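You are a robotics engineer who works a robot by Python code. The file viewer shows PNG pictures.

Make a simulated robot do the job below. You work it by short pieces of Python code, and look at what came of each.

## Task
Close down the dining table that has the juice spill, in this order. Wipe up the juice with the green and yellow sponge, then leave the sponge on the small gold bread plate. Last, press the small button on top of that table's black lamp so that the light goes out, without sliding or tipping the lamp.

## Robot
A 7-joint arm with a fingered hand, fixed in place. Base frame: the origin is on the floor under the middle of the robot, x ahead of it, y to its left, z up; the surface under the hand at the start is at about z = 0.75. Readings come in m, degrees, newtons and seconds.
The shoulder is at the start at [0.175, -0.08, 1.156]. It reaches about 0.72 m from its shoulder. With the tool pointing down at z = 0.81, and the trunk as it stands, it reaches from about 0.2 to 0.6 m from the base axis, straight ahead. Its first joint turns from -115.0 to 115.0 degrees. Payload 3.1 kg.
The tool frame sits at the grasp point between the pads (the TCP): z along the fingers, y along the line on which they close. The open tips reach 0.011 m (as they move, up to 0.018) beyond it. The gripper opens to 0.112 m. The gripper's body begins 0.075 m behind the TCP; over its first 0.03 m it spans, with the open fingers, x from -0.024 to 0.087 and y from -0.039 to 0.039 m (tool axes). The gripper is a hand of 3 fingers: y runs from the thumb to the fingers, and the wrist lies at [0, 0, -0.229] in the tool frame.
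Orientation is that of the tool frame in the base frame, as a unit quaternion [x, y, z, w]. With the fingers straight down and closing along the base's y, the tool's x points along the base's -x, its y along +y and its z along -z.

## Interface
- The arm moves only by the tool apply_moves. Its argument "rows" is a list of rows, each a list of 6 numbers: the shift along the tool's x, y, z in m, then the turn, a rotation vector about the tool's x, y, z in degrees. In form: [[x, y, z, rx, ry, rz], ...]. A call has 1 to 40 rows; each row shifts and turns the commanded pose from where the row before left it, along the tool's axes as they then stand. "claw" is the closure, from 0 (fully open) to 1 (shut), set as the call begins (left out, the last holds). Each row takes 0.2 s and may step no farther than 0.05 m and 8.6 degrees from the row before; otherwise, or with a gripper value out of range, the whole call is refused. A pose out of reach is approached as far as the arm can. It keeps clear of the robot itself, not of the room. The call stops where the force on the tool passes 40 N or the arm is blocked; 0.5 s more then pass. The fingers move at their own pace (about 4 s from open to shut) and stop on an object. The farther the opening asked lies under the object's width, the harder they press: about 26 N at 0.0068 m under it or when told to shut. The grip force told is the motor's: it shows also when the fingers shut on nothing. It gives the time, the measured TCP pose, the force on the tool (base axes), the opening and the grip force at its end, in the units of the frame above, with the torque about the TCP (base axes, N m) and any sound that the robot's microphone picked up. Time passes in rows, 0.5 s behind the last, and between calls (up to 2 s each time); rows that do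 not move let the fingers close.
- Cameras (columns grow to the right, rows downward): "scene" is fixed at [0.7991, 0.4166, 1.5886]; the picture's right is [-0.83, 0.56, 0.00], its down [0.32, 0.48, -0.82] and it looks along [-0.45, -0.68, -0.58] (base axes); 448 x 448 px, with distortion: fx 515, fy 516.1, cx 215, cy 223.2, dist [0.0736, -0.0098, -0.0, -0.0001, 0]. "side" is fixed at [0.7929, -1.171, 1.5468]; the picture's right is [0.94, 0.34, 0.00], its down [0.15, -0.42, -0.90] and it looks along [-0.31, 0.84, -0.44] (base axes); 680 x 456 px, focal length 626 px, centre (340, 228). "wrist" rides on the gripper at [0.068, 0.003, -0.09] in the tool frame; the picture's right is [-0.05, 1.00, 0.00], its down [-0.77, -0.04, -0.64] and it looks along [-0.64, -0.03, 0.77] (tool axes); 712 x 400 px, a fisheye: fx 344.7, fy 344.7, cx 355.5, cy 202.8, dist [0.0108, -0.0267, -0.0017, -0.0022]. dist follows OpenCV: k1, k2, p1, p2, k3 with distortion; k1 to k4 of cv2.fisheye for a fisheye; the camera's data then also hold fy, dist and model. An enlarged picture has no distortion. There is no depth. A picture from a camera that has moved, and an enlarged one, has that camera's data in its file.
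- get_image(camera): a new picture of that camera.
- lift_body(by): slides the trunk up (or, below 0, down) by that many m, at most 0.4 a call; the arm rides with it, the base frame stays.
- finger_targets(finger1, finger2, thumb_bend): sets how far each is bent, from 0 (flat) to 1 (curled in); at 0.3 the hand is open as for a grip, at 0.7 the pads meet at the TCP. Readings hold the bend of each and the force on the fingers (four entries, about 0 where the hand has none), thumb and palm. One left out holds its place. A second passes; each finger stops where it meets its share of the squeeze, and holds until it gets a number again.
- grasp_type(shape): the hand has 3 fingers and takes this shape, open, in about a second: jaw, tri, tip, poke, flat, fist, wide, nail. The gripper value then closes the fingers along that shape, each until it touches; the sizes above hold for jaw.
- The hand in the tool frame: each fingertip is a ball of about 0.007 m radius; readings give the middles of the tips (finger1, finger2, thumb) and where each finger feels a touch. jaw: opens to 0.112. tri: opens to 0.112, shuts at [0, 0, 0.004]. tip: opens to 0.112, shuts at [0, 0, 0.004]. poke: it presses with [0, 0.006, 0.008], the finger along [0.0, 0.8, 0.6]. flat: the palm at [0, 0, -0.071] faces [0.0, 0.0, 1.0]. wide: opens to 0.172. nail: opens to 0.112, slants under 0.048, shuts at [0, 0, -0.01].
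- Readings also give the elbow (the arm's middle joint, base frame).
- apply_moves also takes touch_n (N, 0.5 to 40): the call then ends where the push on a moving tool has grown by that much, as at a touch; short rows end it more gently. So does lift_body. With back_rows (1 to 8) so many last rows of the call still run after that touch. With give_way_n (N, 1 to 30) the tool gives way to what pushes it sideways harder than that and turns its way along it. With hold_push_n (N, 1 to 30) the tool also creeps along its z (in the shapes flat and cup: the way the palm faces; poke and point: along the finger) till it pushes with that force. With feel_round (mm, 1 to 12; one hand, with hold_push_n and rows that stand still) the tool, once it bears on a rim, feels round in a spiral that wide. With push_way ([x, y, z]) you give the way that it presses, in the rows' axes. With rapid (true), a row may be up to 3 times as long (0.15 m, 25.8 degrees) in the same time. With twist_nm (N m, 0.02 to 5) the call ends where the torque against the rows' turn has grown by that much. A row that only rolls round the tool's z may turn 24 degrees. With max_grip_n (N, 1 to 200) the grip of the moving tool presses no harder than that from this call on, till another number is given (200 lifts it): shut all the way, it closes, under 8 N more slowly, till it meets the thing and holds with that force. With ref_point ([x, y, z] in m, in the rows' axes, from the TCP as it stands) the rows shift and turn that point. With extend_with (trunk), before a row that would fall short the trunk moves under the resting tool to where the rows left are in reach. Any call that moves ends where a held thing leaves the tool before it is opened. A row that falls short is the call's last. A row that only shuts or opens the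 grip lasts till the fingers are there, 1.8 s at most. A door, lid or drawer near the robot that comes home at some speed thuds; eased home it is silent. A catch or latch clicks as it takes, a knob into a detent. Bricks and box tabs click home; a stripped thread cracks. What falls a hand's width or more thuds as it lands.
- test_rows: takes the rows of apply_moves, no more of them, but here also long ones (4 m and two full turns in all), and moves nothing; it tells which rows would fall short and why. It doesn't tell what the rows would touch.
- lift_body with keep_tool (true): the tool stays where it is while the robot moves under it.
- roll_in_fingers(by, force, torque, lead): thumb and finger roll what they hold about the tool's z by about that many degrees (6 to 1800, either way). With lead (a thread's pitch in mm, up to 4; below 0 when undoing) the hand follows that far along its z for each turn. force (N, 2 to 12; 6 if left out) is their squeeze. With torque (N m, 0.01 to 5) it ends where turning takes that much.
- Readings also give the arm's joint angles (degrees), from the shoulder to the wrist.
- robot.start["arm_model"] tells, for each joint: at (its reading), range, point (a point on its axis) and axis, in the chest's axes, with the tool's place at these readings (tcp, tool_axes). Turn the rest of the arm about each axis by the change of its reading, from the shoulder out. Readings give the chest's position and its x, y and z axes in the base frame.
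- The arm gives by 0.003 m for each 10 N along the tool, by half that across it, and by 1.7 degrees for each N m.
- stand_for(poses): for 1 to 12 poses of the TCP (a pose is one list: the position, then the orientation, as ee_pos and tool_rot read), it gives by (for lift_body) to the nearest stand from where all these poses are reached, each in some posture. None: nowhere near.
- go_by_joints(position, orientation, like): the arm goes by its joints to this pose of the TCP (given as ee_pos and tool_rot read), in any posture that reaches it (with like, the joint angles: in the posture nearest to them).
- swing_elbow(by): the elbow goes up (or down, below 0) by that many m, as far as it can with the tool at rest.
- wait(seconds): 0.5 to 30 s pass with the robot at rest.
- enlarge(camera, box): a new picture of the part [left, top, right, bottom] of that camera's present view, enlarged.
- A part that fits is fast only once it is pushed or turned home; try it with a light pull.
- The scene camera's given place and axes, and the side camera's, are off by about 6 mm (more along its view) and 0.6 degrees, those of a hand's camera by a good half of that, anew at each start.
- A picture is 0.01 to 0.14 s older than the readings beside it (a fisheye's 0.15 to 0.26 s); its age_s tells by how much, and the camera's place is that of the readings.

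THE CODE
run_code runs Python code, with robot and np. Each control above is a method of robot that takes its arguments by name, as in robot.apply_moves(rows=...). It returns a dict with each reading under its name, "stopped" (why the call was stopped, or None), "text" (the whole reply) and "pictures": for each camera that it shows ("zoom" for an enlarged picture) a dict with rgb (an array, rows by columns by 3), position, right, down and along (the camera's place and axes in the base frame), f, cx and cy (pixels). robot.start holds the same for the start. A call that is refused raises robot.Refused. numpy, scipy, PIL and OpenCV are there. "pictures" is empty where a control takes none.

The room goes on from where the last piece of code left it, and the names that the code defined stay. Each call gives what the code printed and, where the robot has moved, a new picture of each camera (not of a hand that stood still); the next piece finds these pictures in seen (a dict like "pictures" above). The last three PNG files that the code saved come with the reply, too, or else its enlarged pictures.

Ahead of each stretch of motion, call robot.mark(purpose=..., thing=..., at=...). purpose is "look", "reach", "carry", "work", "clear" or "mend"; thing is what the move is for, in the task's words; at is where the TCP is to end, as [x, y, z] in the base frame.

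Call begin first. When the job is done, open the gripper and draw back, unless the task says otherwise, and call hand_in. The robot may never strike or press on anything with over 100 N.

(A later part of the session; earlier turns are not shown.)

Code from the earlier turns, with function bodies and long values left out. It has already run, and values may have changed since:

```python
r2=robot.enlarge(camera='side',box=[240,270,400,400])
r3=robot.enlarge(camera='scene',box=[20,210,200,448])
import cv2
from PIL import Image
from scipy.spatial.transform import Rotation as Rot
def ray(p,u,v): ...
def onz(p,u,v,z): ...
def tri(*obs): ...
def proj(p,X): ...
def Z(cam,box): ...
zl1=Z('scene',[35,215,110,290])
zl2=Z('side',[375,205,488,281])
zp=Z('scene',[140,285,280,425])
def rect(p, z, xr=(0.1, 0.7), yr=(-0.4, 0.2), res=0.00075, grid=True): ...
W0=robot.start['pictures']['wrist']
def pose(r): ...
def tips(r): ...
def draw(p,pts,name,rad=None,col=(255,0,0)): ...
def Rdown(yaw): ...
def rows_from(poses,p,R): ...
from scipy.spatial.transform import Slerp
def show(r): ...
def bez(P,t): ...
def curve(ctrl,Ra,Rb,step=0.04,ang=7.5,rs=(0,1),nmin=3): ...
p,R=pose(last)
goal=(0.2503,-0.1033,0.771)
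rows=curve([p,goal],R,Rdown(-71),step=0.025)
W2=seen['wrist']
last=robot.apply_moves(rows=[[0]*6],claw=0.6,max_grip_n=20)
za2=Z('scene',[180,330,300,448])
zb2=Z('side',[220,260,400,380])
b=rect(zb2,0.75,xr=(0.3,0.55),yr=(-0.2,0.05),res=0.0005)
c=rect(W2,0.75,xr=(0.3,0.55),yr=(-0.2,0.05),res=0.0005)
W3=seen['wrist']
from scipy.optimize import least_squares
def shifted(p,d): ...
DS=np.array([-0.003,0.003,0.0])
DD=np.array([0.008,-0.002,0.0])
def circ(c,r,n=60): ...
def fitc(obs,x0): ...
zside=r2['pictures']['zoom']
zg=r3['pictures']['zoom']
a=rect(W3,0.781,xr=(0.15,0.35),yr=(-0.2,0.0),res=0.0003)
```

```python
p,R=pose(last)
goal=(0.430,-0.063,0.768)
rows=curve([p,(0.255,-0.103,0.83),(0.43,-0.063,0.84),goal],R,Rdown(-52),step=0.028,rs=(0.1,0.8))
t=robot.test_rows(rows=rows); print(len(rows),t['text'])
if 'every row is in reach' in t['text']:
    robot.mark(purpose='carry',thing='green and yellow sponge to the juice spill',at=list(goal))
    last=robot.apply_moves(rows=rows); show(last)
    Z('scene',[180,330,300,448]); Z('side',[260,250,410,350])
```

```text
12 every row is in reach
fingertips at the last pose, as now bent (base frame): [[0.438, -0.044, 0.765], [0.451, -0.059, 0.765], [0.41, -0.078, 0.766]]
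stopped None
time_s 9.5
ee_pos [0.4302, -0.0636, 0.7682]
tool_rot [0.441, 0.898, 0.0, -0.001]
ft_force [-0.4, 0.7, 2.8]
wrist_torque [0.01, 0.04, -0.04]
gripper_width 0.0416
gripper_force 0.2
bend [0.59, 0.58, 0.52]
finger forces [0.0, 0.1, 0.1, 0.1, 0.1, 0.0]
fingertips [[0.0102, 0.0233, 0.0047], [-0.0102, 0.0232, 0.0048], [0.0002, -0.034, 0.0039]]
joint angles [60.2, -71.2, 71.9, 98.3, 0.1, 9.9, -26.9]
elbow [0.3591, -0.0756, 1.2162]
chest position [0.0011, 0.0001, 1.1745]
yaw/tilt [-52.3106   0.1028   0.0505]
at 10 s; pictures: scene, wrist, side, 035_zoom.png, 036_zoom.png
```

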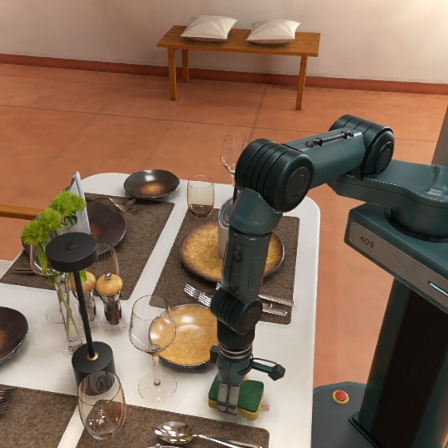

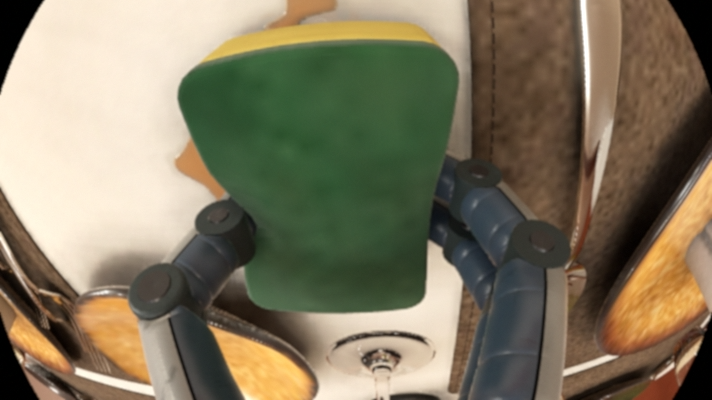

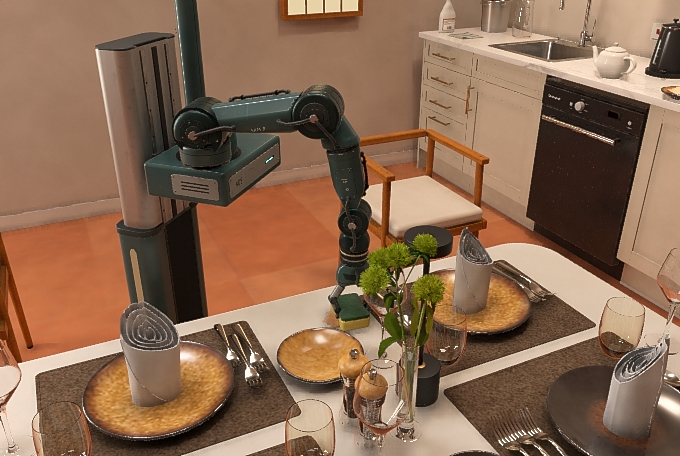

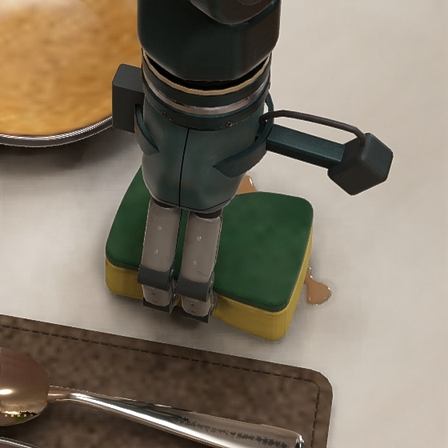

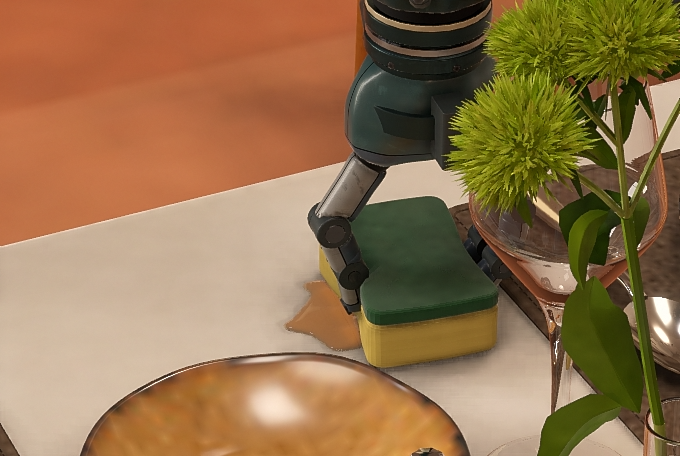

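```python
def maps(name='a.png',xr=(0.28,0.53),yr=(-0.18,0.07)):
    za2=shifted(Z('scene',[190,325,320,448]),DS); zb2=shifted(Z('side',[250,260,410,366]),DD)
    a=rect(za2,0.751,xr=xr,yr=yr,res=0.0005); b=rect(zb2,0.751,xr=xr,yr=yr,res=0.0005); c=rect(robot.get_image(camera='wrist')['pictures']['wrist'],0.752,xr=xr,yr=yr,res=0.0005)
    Image.fromarray(np.hstack([a,b,c])).save(name)
    Image.fromarray(np.hstack([za2['rgb'],zb2['rgb'][:448]])).save('z'+name)
maps()
```

```text
at 10 s; pictures: a.png, za.png
```

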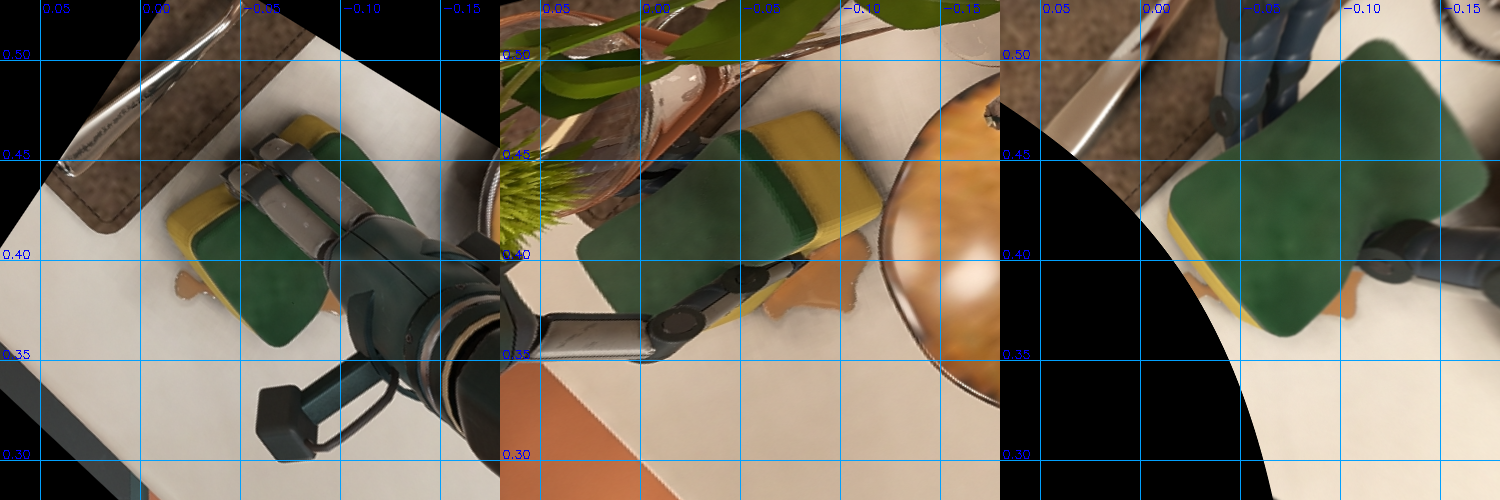

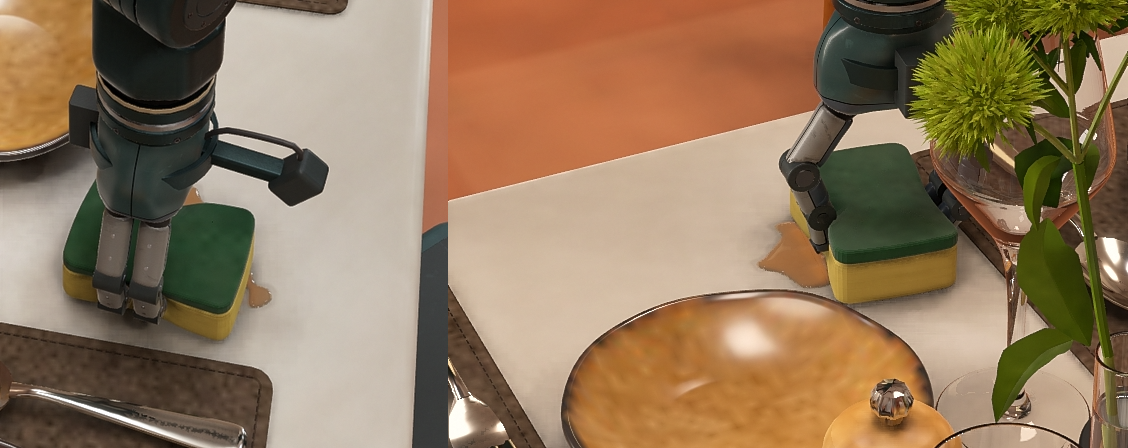

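```python
from scipy.interpolate import CubicSpline
def spline_rows(pts,R,Rb=None,step=0.007):
    pts=np.array(pts,float); d=np.r_[0,np.cumsum(np.linalg.norm(np.diff(pts,axis=0),axis=1))]
    cs=CubicSpline(d,pts,bc_type='natural'); tt=np.linspace(0,d[-1],500); q=cs(tt)
    L=np.r_[0,np.cumsum(np.linalg.norm(np.diff(q,axis=0),axis=1))]
    n=int(np.ceil(L[-1]/step)); sl=Slerp([0,1],Rot.concatenate([R,Rb if Rb is not None else R]))
    poses=[(cs(np.interp(L[-1]*i/n,L,tt)),sl(i/n)) for i in range(1,n+1)]
    return rows_from(poses,pts[0],R)
p,R=pose(last); z=0.7675
pts=[p,(0.412,-0.075,z),(0.388,-0.080,z),(0.366,-0.073,z),(0.360,-0.054,z),(0.372,-0.037,z),(0.392,-0.037,z),(0.410,-0.050,z),(0.420,-0.066,z)]
rows=spline_rows(pts,R,step=0.0065); print(len(rows))
robot.mark(purpose='work',thing='wipe up the juice with the sponge',at=[0.42,-0.066,z])
last=robot.apply_moves(rows=rows,claw=0.64); show(last)
maps()
```

```text
27
stopped None
time_s 15.4
ee_pos [0.4213, -0.064, 0.7663]
tool_rot [0.441, 0.898, 0.001, 0.0]
ft_force [-1.4, 1.5, 3.7]
wrist_torque [0.02, -0.01, 0.0]
gripper_width 0.0398
gripper_force 1.4
bend [0.59, 0.59, 0.52]
finger forces [0.0, 0.0, 0.0, 0.1, 0.0, 0.1]
fingertips [[0.0098, 0.0214, 0.0046], [-0.0102, 0.0232, 0.0048], [-0.001, -0.0334, 0.0035]]
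joint angles [62.4, -73.7, 71.0, 100.3, 0.3, 8.7, -26.7]
elbow [0.3544, -0.0786, 1.215]
chest position [0.0016, -0.0007, 1.1713]
yaw/tilt [-52.3105  -0.0505   0.1028]
at 15 s; pictures: scene, wrist, side, a.png, za.png
```

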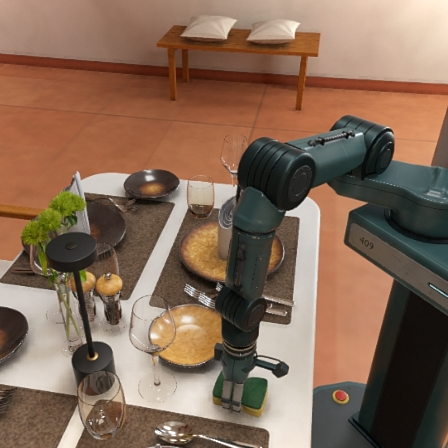

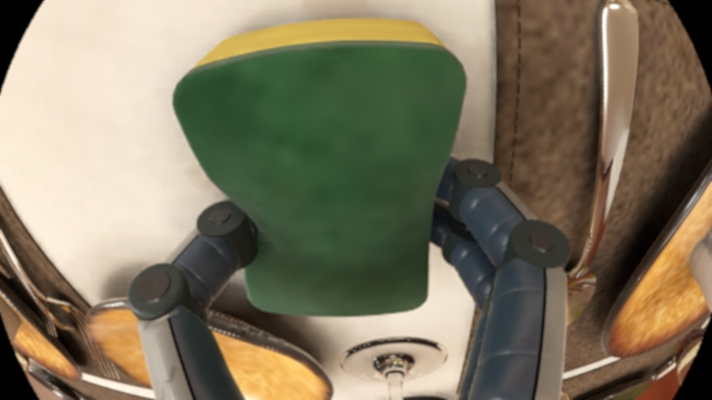

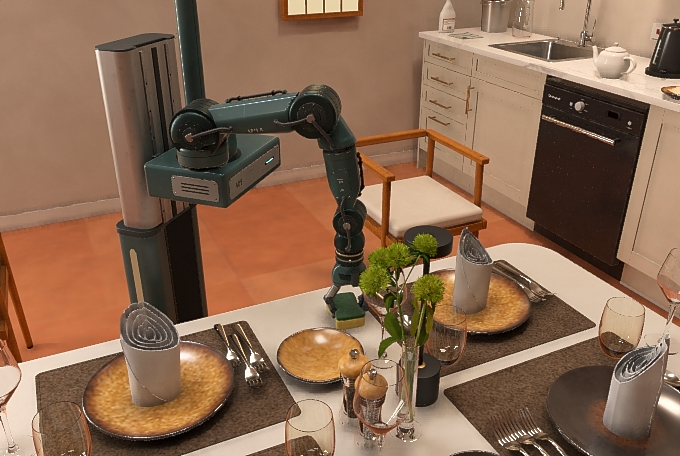

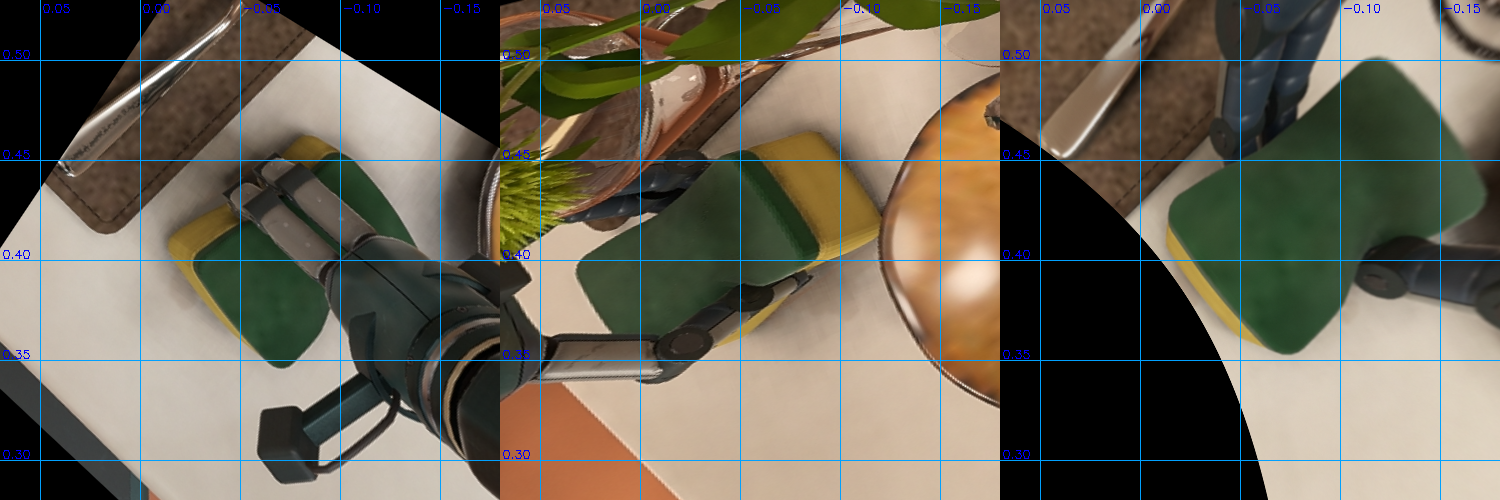

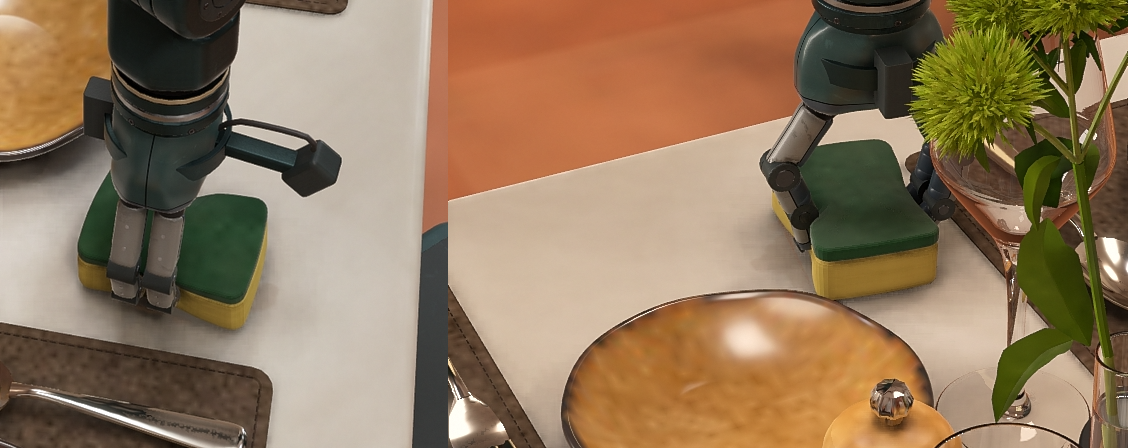

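```python
p,R=pose(last)
goal=(0.418,-0.233,0.812)
rows=curve([p,(0.415,-0.064,0.85),(0.375,-0.16,0.84),(0.41,-0.233,0.85),goal],R,Rdown(8),step=0.028,rs=(0.15,0.95))
t=robot.test_rows(rows=rows); print(len(rows),t['text'])
if 'every row is in reach' in t['text']:
    robot.mark(purpose='carry',thing='sponge to the small gold bread plate',at=[0.419,-0.233,0.782])
    last=robot.apply_moves(rows=rows); show(last)
    maps()
    Image.fromarray(Z('scene',[205,355,290,440])['rgb']).save('c.png')
```

```text
14 every row is in reach
fingertips at the last pose, as now bent (base frame): [[0.404, -0.214, 0.808], [0.424, -0.21, 0.808], [0.422, -0.267, 0.81]]
stopped None
time_s 19.4
ee_pos [0.4172, -0.2337, 0.8124]
tool_rot [-0.072, 0.997, -0.001, 0.0]
ft_force [-0.4, -0.7, -0.5]
wrist_torque [0.0, 0.0, 0.02]
gripper_width 0.0405
gripper_force 1.1
bend [0.59, 0.58, 0.52]
finger forces [0.0, 0.0, 0.0, 0.1, 0.0, 0.1]
fingertips [[0.0098, 0.0214, 0.0046], [-0.0102, 0.0232, 0.0048], [-0.0004, -0.0336, 0.0035]]
joint angles [77.9, -61.5, 64.9, 93.9, -0.3, 21.1, -114.4]
elbow [0.3067, -0.2005, 1.2426]
chest position [0.0012, -0.0007, 1.172]
yaw/tilt [ 8.2611 -0.0083 -0.1143]
at 19 s; pictures: scene, wrist, side, a.png, za.png, c.png
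```

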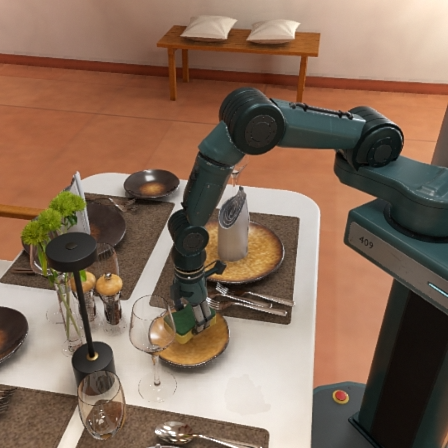

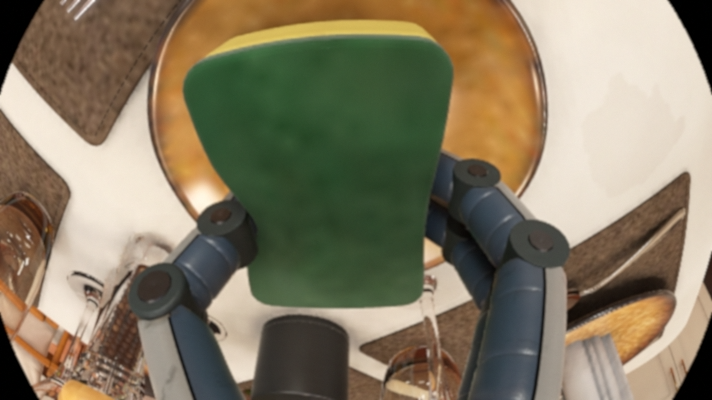

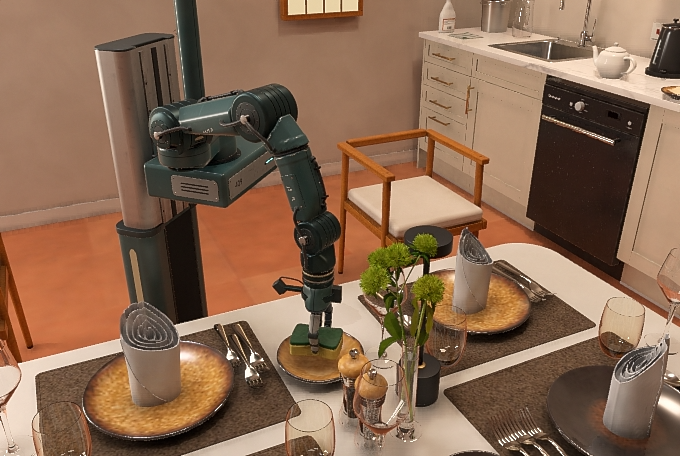

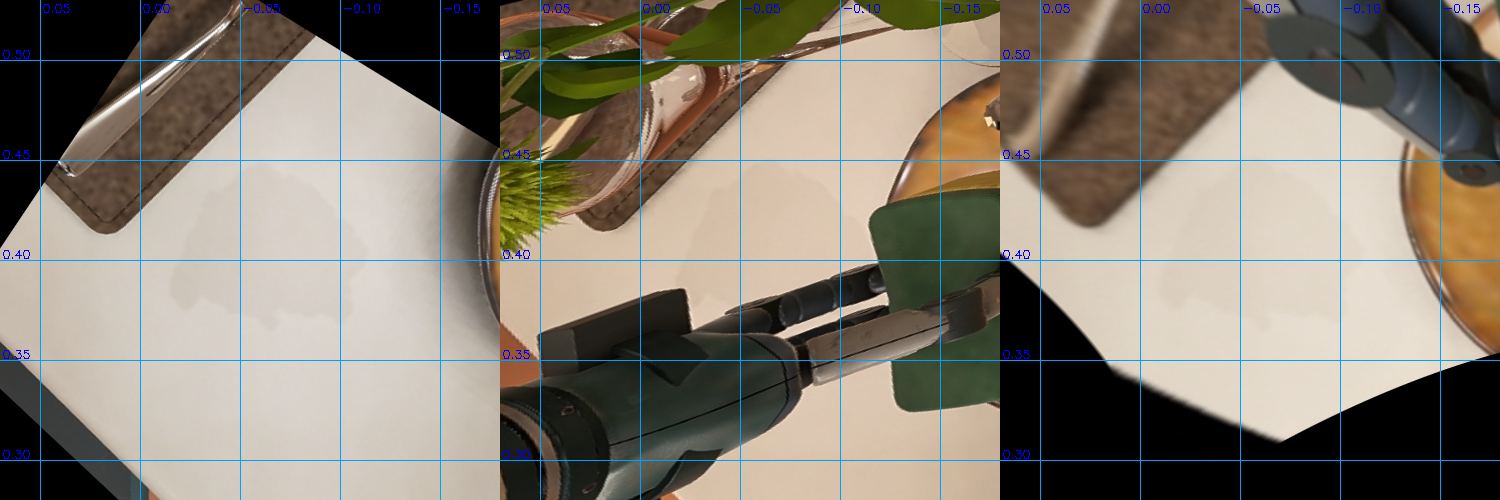

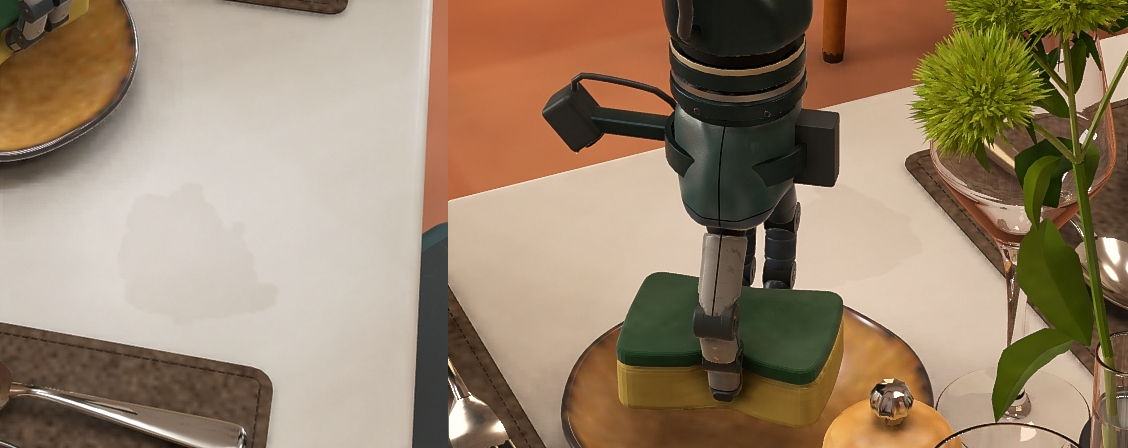

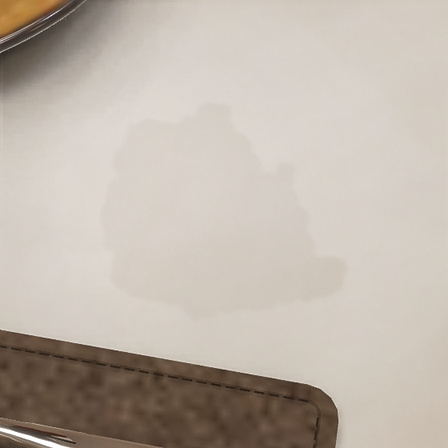

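```python
def markratio():
    q=Z('scene',[205,355,290,440])['rgb'].astype(float)
    m=lambda x,y,r=5:q[y-r:y+r,x-r:x+r].mean((0,1))
    for a,b in (((330,275),(355,275)),((125,275),(100,285)),((200,300),(200,328)),((212,118),(212,92)),((290,220),(318,215))):
        print(a,m(*a)/m(*b))
    return q
q1=markratio()
g=cv2.GaussianBlur(q1,(0,0),1.5); Image.fromarray(np.clip((g-g[200:240,180:240].mean((0,1)))*8+128,0,255).astype(np.uint8)).save('a.png')
W4=seen['wrist']; S4=last
Image.fromarray(rect(W4,0.775,xr=(0.3,0.55),yr=(-0.36,-0.11),res=0.0004)).save('b.png')
```

```text
(330, 275) [0.9628 0.9533 0.9373]
(125, 275) [0.9705 0.9669 0.9546]
(200, 300) [0.9891 0.9846 0.9836]
(212, 118) [0.9765 0.976  0.9661]
(290, 220) [0.9764 0.9718 0.9712]
at 19 s; pictures: a.png, b.png
```

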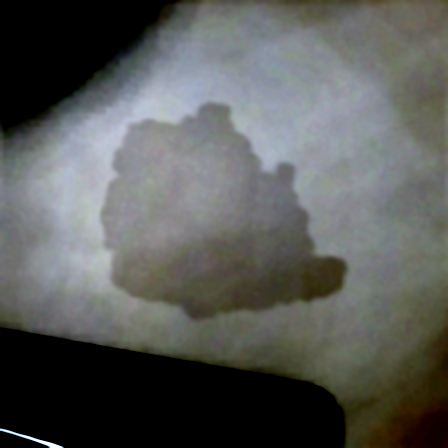

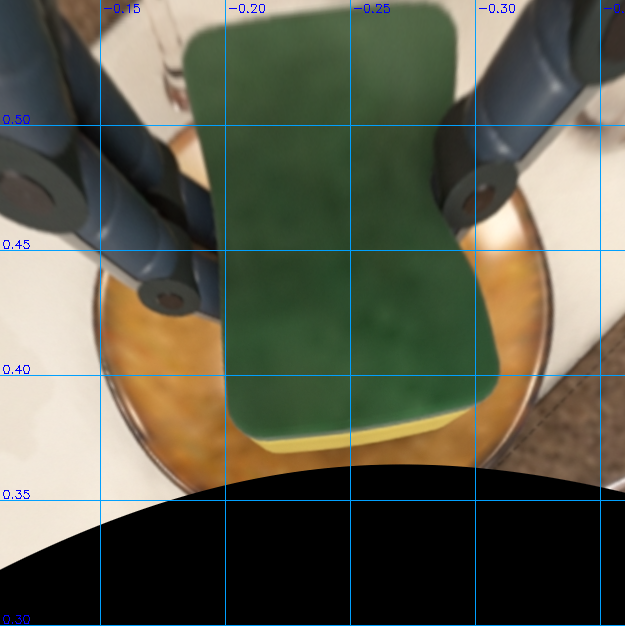

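```python
p,R=pose(last)
goal=np.array((0.4195,-0.233,0.776))
n=9
rows=rows_from([(p+(goal-p)*i/n,R) for i in range(1,n+1)],p,R)
last=robot.apply_moves(rows=rows,touch_n=1.2); show(last)
q2=markratio()
Image.fromarray(Z('side',[262,305,382,390])['rgb']).save('a.png')
Image.fromarray(Z('scene',[140,285,240,385])['rgb']).save('b.png')
```

```text
stopped stopped in row 9: the force on the tool changed by as much as was asked; the commanded pose now lies on the row's line, as far along as the tool got
time_s 22.1
ee_pos [0.4202, -0.2325, 0.7773]
tool_rot [-0.072, 0.997, -0.001, 0.0]
ft_force [0.1, 0.1, 0.7]
wrist_torque [0.01, 0.02, -0.02]
gripper_width 0.0398
gripper_force 1.1
bend [0.58, 0.58, 0.52]
finger forces [0.0, 0.1, 0.0, 0.1, 0.0, 0.0]
fingertips [[0.0098, 0.0214, 0.0046], [-0.0102, 0.0232, 0.0048], [-0.0004, -0.0336, 0.0035]]
joint angles [75.5, -59.0, 72.2, 89.3, -0.4, 18.4, -114.4]
elbow [0.3193, -0.2028, 1.21]
chest position [0.0013, -0.0007, 1.172]
yaw/tilt [ 8.2611 -0.0083 -0.1143]
(330, 275) [0.963  0.9574 0.9484]
(125, 275) [0.9742 0.9718 0.9612]
(200, 300) [0.9896 0.9877 0.9855]
(212, 118) [0.9821 0.9829 0.9775]
(290, 220) [0.979  0.9763 0.9758]
at 22 s; pictures: scene, wrist, side, a.png, b.png
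```

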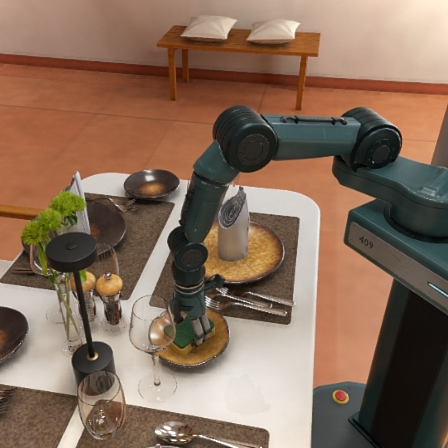

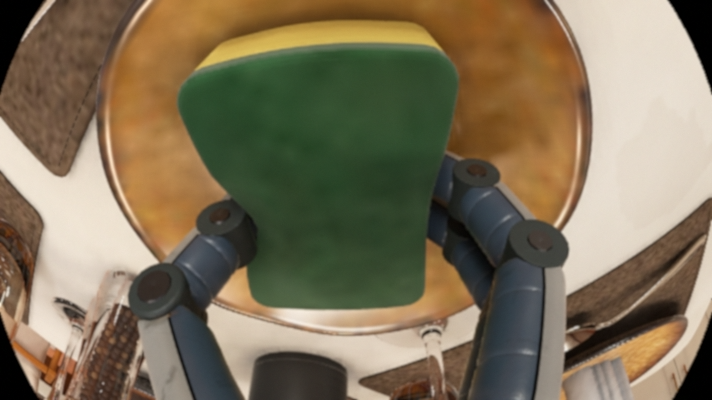

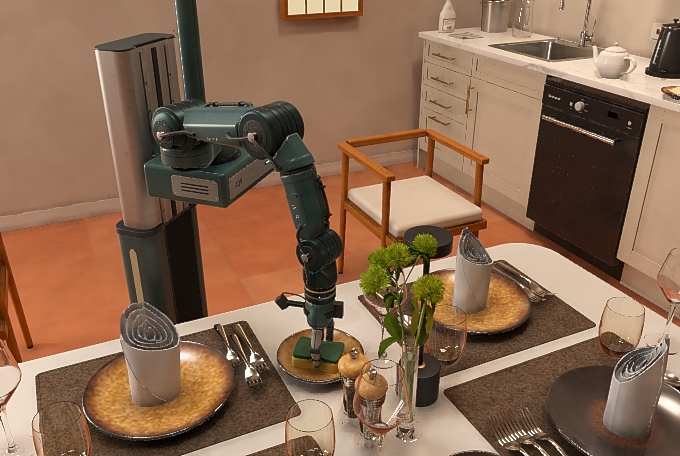

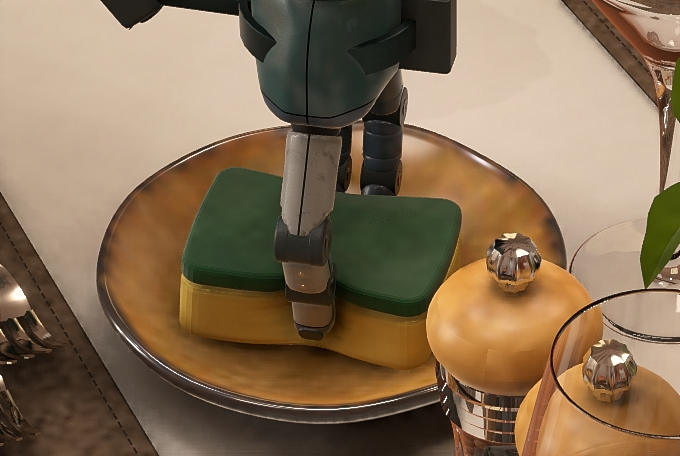

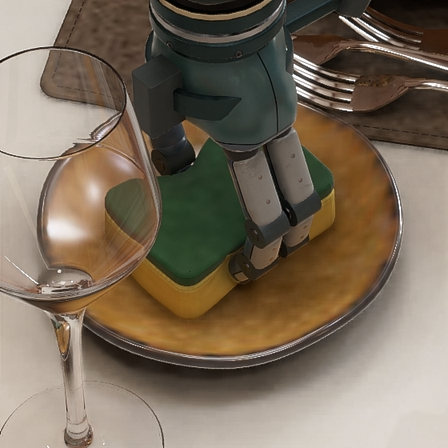

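```python
robot.mark(purpose='clear',thing='let go of the sponge on the small gold bread plate',at=[0.41,-0.22,1.02])
last=robot.apply_moves(rows=[[0]*6],claw=0.22); show(last)
f1=Z('scene',[0,180,120,300]); f2=Z('side',[335,210,485,310])
Image.fromarray(f1['rgb']).save('a.png');Image.fromarray(f2['rgb']).save('b.png')
Image.fromarray(cv2.resize(W0['rgb'][90:290,50:330],None,fx=3,fy=3,interpolation=cv2.INTER_CUBIC)).save('c.png')
```

```text
stopped None
time_s 23.2
ee_pos [0.4202, -0.2325, 0.7772]
tool_rot [-0.072, 0.997, -0.001, 0.0]
ft_force [0.1, -0.3, 0.9]
wrist_torque [0.0, -0.02, -0.04]
gripper_width 0.0867
gripper_force 0.1
bend [0.39, 0.39, 0.39]
finger forces [0.0, 0.1, 0.0, 0.0, 0.1, 0.0]
fingertips [[0.0099, 0.0505, 0.0034], [-0.0097, 0.0515, 0.0053], [0.0003, -0.0518, 0.0035]]
joint angles [75.5, -59.0, 72.2, 89.3, -0.3, 18.4, -114.5]
elbow [0.3193, -0.2028, 1.21]
chest position [0.0013, -0.0007, 1.172]
yaw/tilt [ 8.2611 -0.0083 -0.1143]
at 23 s; pictures: scene, wrist, side, a.png, b.png, c.png
```

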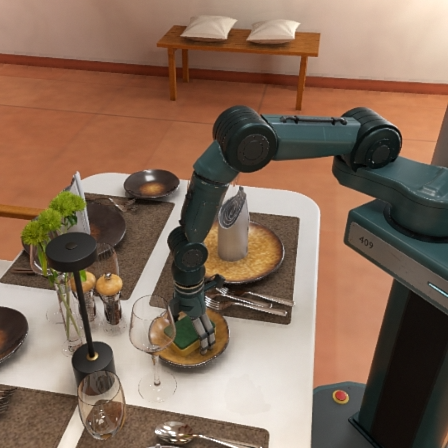

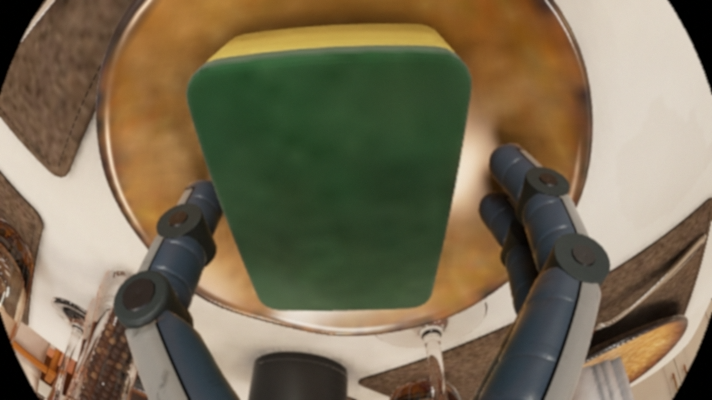

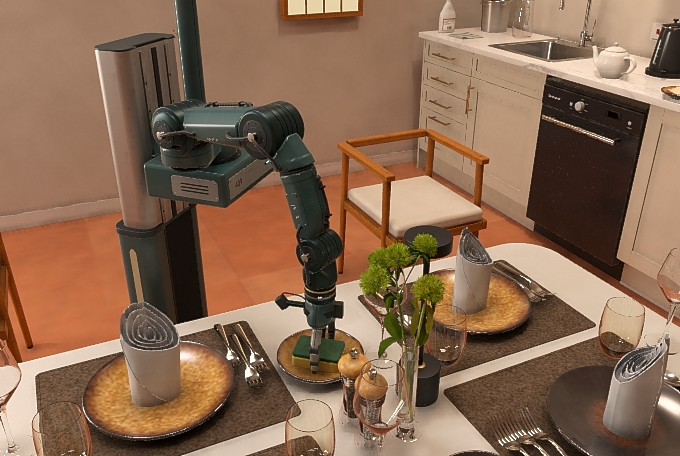

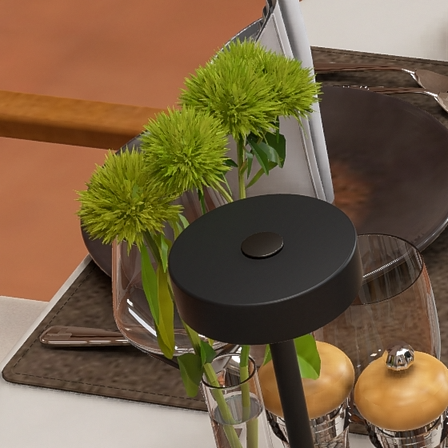

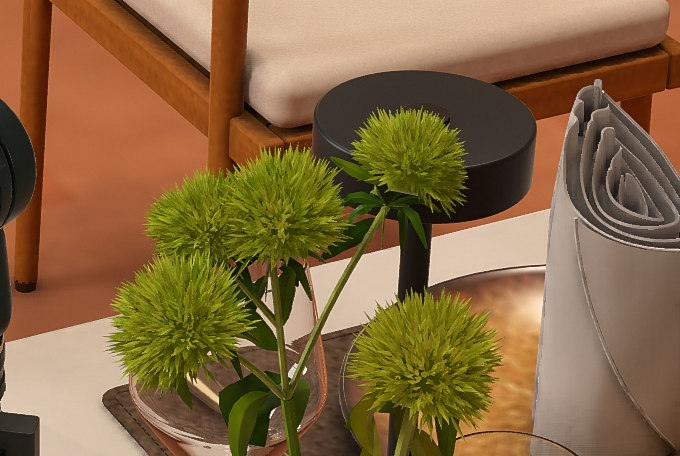

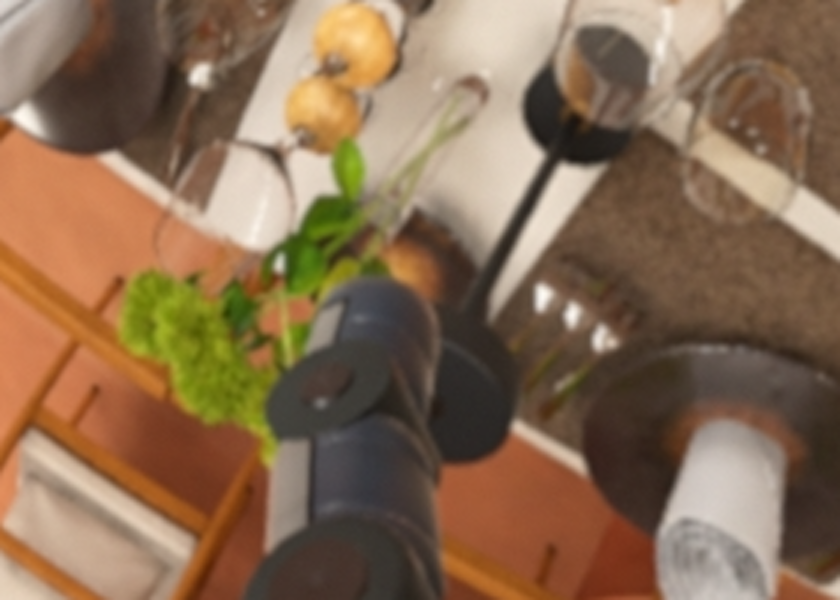

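```python
A=shifted(f1,DS);B=shifted(f2,DD)
for a in [(128,197),(185,150),(238,92),(285,88)]:
    for b in [(410,158),(285,205),(195,218),(180,320),(427,358)]:
        X,e=tri((A,*a),(B,*b))
        if max(e)<0.006: print(a,b,X,e)
print('button',tri((shifted(zl1,DS),213,182),(shifted(zl2,DD),326,179)))
print('cap',fitc([(shifted(zl1,DS),[(63,215),(365,170),(240,101),(190,279),(120,133),(310,243),(330,122),(100,262)]),(shifted(zl2,DD),[(176,183),(471,195),(310,121),(230,132),(420,142),(420,240),(205,223)])],[0.622,-0.26,1.08,0.04]))
def Rpoke(az,tilt):
    # az: horizontal direction in which the tool leans forward; tool y points back/down
    h=np.array([np.cos(np.radians(az)),np.sin(np.radians(az)),0]); t=np.radians(tilt); up=np.array([0,0,1.])
    zt=np.sin(t)*h-np.cos(t)*up; yt=-np.cos(t)*h-np.sin(t)*up
    return Rot.from_matrix(np.stack([np.cross(yt,zt),yt,zt],1))
p,R=pose(last)
for az,tilt in ((-25,53),(-45,53),(-25,40),(-45,40),(-60,40),(-80,30),(-80,0)):
    Rp=Rpoke(az,tilt)
    rows=rows_from([((0.41,-0.225,0.9),R),((0.42,-0.22,1.05),Rdown(20)),((0.56,-0.24,1.16),Rp),((0.623,-0.258,1.13),Rp),((0.623,-0.258,1.085),Rp)],p,R)
    print(az,tilt,robot.test_rows(rows=rows)['text'])
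```

```text
(128, 197) (427, 358) [ 0.6515 -0.3695  1.049 ] [0.0017, 0.0017]
(185, 150) (410, 158) [ 0.6319 -0.3208  1.0965] [0.0016, 0.0016]
(238, 92) (285, 205) [ 0.5961 -0.3583  1.0922] [0.0039, 0.0039]
(238, 92) (180, 320) [ 0.579  -0.4032  1.066 ] [0.0019, 0.0019]
(285, 88) (195, 218) [ 0.5694 -0.3643  1.0838] [0.001, 0.001]
button (array([ 0.6238, -0.2559,  1.0813]), [0.002, 0.002])
cap (array([ 0.6232, -0.2572,  1.0795,  0.0397]), np.float64(0.0024722262333975106))
-25 53 every row is in reach
fingertips at the last pose, as now bent (base frame): [[0.594, -0.258, 1.042], [0.603, -0.24, 1.042], [0.654, -0.275, 1.124]]
-45 53 every row is in reach
fingertips at the last pose, as now bent (base frame): [[0.596, -0.248, 1.042], [0.611, -0.234, 1.042], [0.647, -0.285, 1.124]]
-25 40 every row is in reach
fingertips at the last pose, as now bent (base frame): [[0.586, -0.254, 1.049], [0.595, -0.236, 1.049], [0.661, -0.278, 1.116]]
-45 40 every row is in reach
fingertips at the last pose, as now bent (base frame): [[0.59, -0.242, 1.049], [0.605, -0.228, 1.049], [0.653, -0.29, 1.116]]
-60 40 every row is in reach
fingertips at the last pose, as now bent (base frame): [[0.596, -0.234, 1.05], [0.614, -0.224, 1.049], [0.644, -0.297, 1.116]]
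-80 30 every row is in reach
fingertips at the last pose, as now bent (base frame): [[0.606, -0.22, 1.056], [0.626, -0.217, 1.056], [0.631, -0.307, 1.108]]
-80 0 would fall short: row 4, 5 (row 4: the arm is stretched; short by 0.072 m and 0.0 degrees; no clear posture reaches the last pose from here; it does with the tool turned by [-9.0, -12.0, 0.0] degrees about the base axes; with extend_with the robot looks for a place from which the rows are in reach)
fingertips at the last pose, as now bent (base frame): [[0.604, -0.212, 1.081], [0.624, -0.208, 1.08], [0.632, -0.312, 1.081]]
at 23 s; pictures: scene, wrist, side
```

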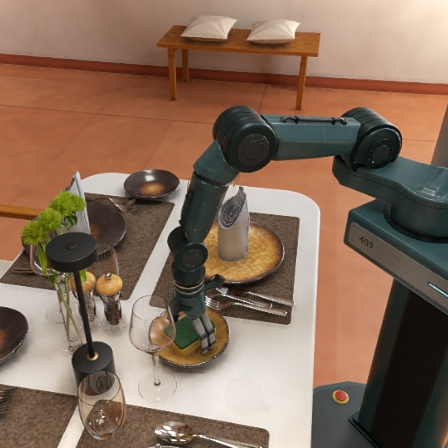

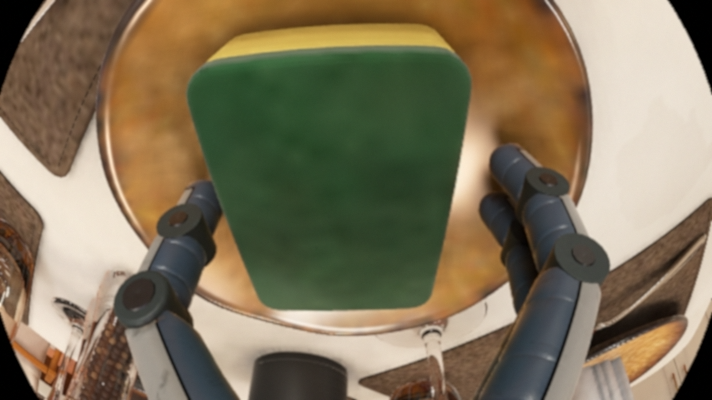

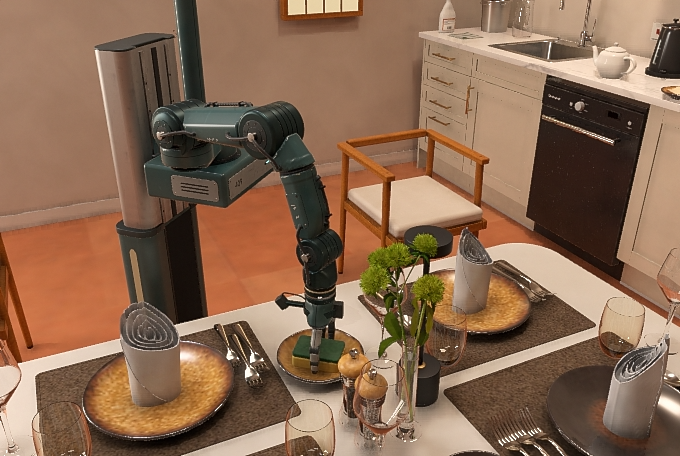

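```python
p,R=pose(last)
Rp=Rpoke(-50,30)
goal=(0.575,-0.215,1.17)
rows=curve([p,(0.42,-0.237,0.92),(0.40,-0.225,1.08),(0.45,-0.20,1.19),goal],R,Rp,step=0.042,rs=(0.35,1.0))
t=robot.test_rows(rows=rows); print(len(rows),t['text'])
t2=robot.test_rows(rows=rows+rows_from([((0.623,-0.257,1.12),Rp),((0.623,-0.257,1.08),Rp)],np.array(goal),Rp)); print(t2['text'])
# clearance of fingertips to lamp cap and glass on the way
q,S=p.copy(),R
for rw in rows:
    q=q+S.apply(rw[:3]); S=S*Rot.from_rotvec(rw[3:],degrees=True)
    T=q+S.apply([[0,0.06,0.01],[0,-0.06,0.01]])
    print(q,T[0],T[1])
```

```text
16 every row is in reach
fingertips at the last pose, as now bent (base frame): [[0.54, -0.191, 1.141], [0.556, -0.179, 1.141], [0.605, -0.253, 1.193]]
every row is in reach
fingertips at the last pose, as now bent (base frame): [[0.588, -0.233, 1.051], [0.604, -0.221, 1.051], [0.653, -0.295, 1.103]]
[ 0.4201 -0.2328  0.7889] [ 0.4115 -0.1735  0.7788] [ 0.4288 -0.2922  0.7791]
[ 0.4199 -0.2332  0.8082] [ 0.4112 -0.1738  0.7981] [ 0.4285 -0.2926  0.7983]
[ 0.4193 -0.2333  0.8338] [ 0.4107 -0.174   0.8237] [ 0.4279 -0.2927  0.824 ]
[ 0.4186 -0.233   0.8649] [ 0.4099 -0.1737  0.8548] [ 0.4272 -0.2924  0.855 ]
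[ 0.4179 -0.2321  0.9002] [ 0.4093 -0.1727  0.8901] [ 0.4266 -0.2915  0.8903]
[ 0.418  -0.2304  0.9387] [ 0.4094 -0.1711  0.9286] [ 0.4266 -0.2898  0.9288]
[ 0.4196 -0.2279  0.9793] [ 0.408  -0.1697  0.9662] [ 0.4316 -0.2872  0.9725]
[ 0.4236 -0.2247  1.0207] [ 0.4085 -0.1683  1.0036] [ 0.44   -0.2832  1.0181]
[ 0.4315 -0.2209  1.0616] [ 0.4129 -0.1669  1.0404] [ 0.452  -0.2781  1.0631]
[ 0.4446 -0.2168  1.0998] [ 0.4231 -0.1657  1.0749] [ 0.4689 -0.2723  1.1054]
[ 0.4645 -0.2133  1.1326] [ 0.4403 -0.1652  1.1041] [ 0.4921 -0.2666  1.1421]
[ 0.4906 -0.2111  1.156 ] [ 0.4643 -0.1662  1.1245] [ 0.5211 -0.262   1.169 ]
[ 0.5189 -0.2108  1.1683] [ 0.4911 -0.1689  1.1341] [ 0.5518 -0.2594  1.1843]
[ 0.5443 -0.212   1.172 ] [ 0.5153 -0.1727  1.1357] [ 0.5789 -0.2585  1.1905]
[ 0.5634 -0.2137  1.1715] [ 0.5337 -0.1765  1.1337] [ 0.5993 -0.2584  1.1917]
[ 0.575 -0.215  1.17 ] [ 0.5448 -0.179   1.1313] [ 0.6116 -0.2586  1.1913]
at 23 s; pictures: scene, wrist, side
```

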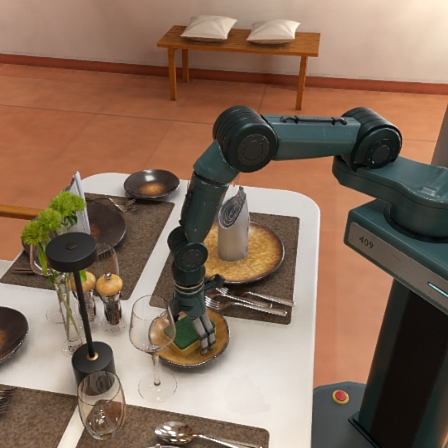

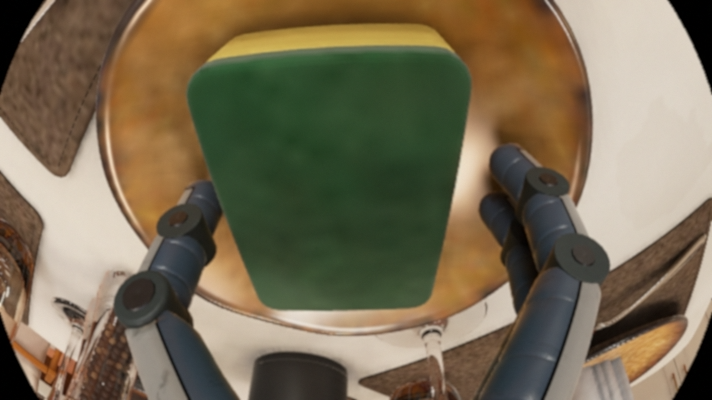

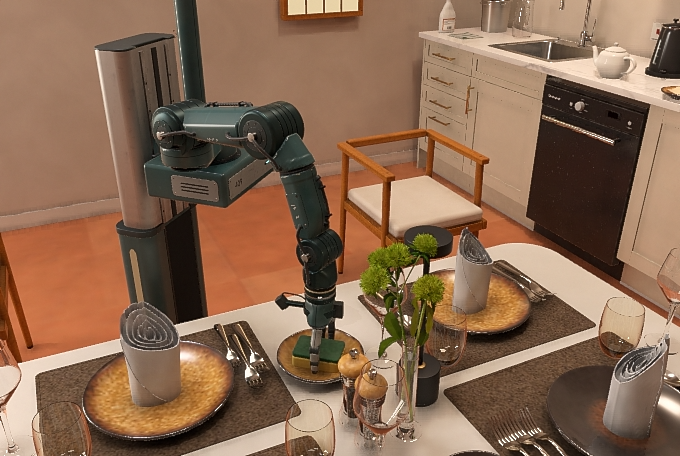

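```python
robot.mark(purpose='reach',thing='small button on top of the black lamp',at=[0.623,-0.257,1.10])
last=robot.apply_moves(rows=rows,claw=0.17)
print(last['stopped'])
if not last['stopped']:
    last=robot.grasp_type(shape='poke')
show(last); print(last['text'])
Image.fromarray(Z('scene',[20,80,240,300])['rgb']).save('a.png');Image.fromarray(Z('side',[290,90,530,270])['rgb']).save('b.png')
```

```text
None
stopped None
time_s 28.6
ee_pos [0.5751, -0.2162, 1.1701]
tool_rot [-0.329, 0.908, -0.243, 0.089]
ft_force [1.1, -0.2, -0.7]
wrist_torque [0.0, 0.01, 0.01]
gripper_width 0.0
gripper_force 0.0
bend [0.74, 0.74, 1.0]
finger forces [0.0, 0.0, 0.0, 0.1, 0.0, 0.0]
fingertips [[0.0096, 0.0118, -0.0158], [-0.0096, 0.0116, -0.0162], [0.0006, 0.0218, -0.0126]]
joint angles [57.2, -55.4, 26.5, 71.4, -24.6, 63.3, -124.2]
elbow [0.2671, -0.1216, 1.3671]
chest position [0.003, -0.0, 1.17]
yaw/tilt [ 35.8382 -18.7611 -23.8494]
time_s: 28.6
ee_pos: [0.5751, -0.2162, 1.1701]
tool_rot: [-0.329, 0.908, -0.243, 0.089]
ft_force: [1.1, -0.2, -0.7]
wrist_torque: [0.0, 0.01, 0.01]
gripper_width: 0.0
gripper_force: 0.0
shape: poke
bend: [0.74, 0.74, 1.0]
finger forces: [0.0, 0.0, 0.0, 0.1, 0.0, 0.0]
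fingertips: [[0.0096, 0.0118, -0.0158], [-0.0096, 0.0116, -0.0162], [0.0006, 0.0218, -0.0126]]
joint angles: [57.2, -55.4, 26.5, 71.4, -24.6, 63.3, -124.2]
elbow: [0.2671, -0.1216, 1.3671]
trunk travel left (down, up): [-0.749, 0.241]
chest position: [0.003, -0.0, 1.17]
chest axes: [[1.0, 0.0, -0.0013], [0.0, 1.0, 0.0003], [0.0013, -0.0003, 1.0]]
at 29 s; pictures: scene, wrist, side, a.png, b.png
```

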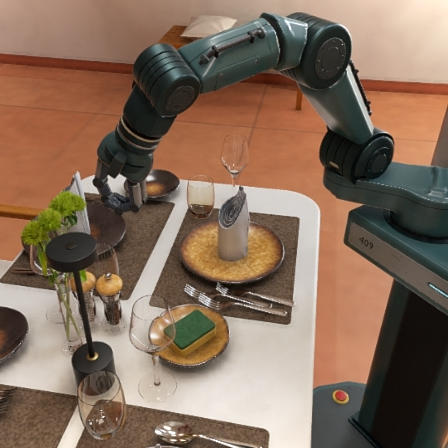

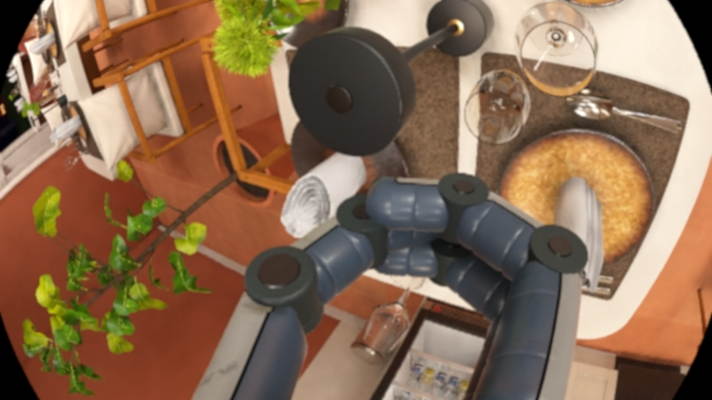

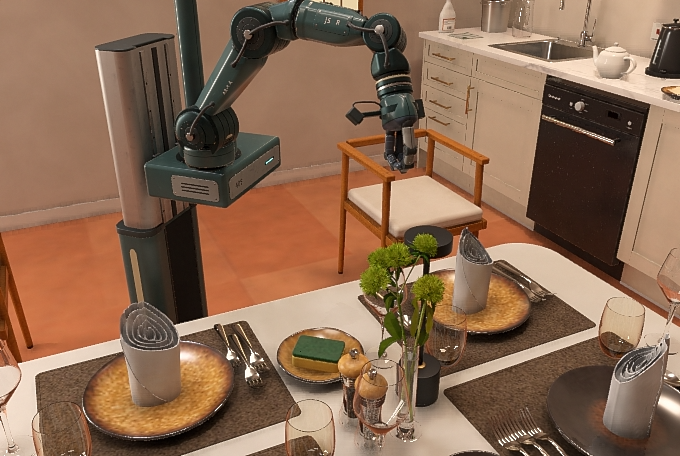

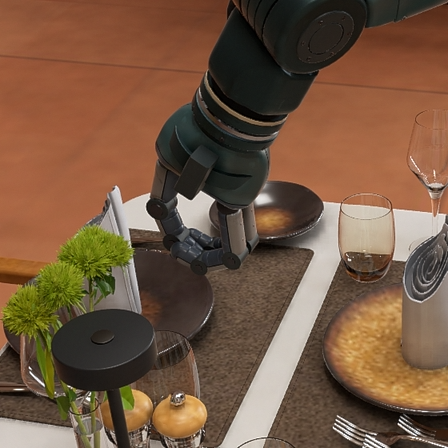

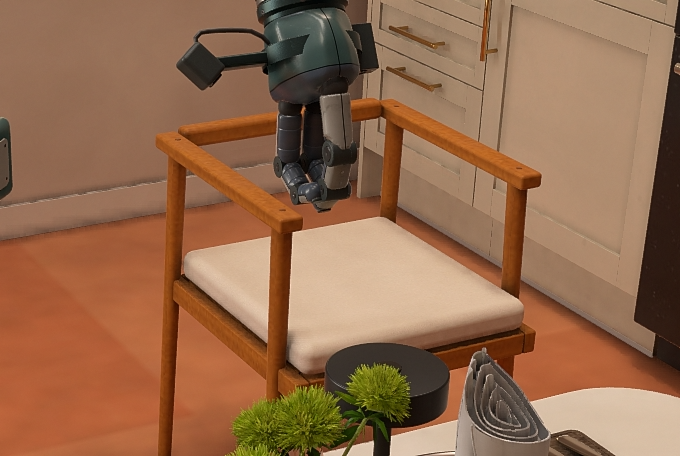

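```python
W5=seen['wrist']; S5=last
g=robot.get_image(camera='wrist'); print(g['text'])
t=robot.test_rows(rows=[[0]*6]); print(t['text'])
k1=Z('scene',[80,145,160,225]); k2=Z('side',[345,105,458,181])
Image.fromarray(k1['rgb']).save('a.png');Image.fromarray(k2['rgb']).save('b.png')
Image.fromarray(Z('wrist',[220,130,620,355])['rgb']).save('c.png')
```

```text
taken
every row is in reach
fingertips at the last pose, as now bent (base frame): [[0.555, -0.21, 1.178], [0.571, -0.197, 1.178], [0.559, -0.198, 1.17]]
at 29 s; pictures: scene, wrist, side, a.png, b.png, c.png
```

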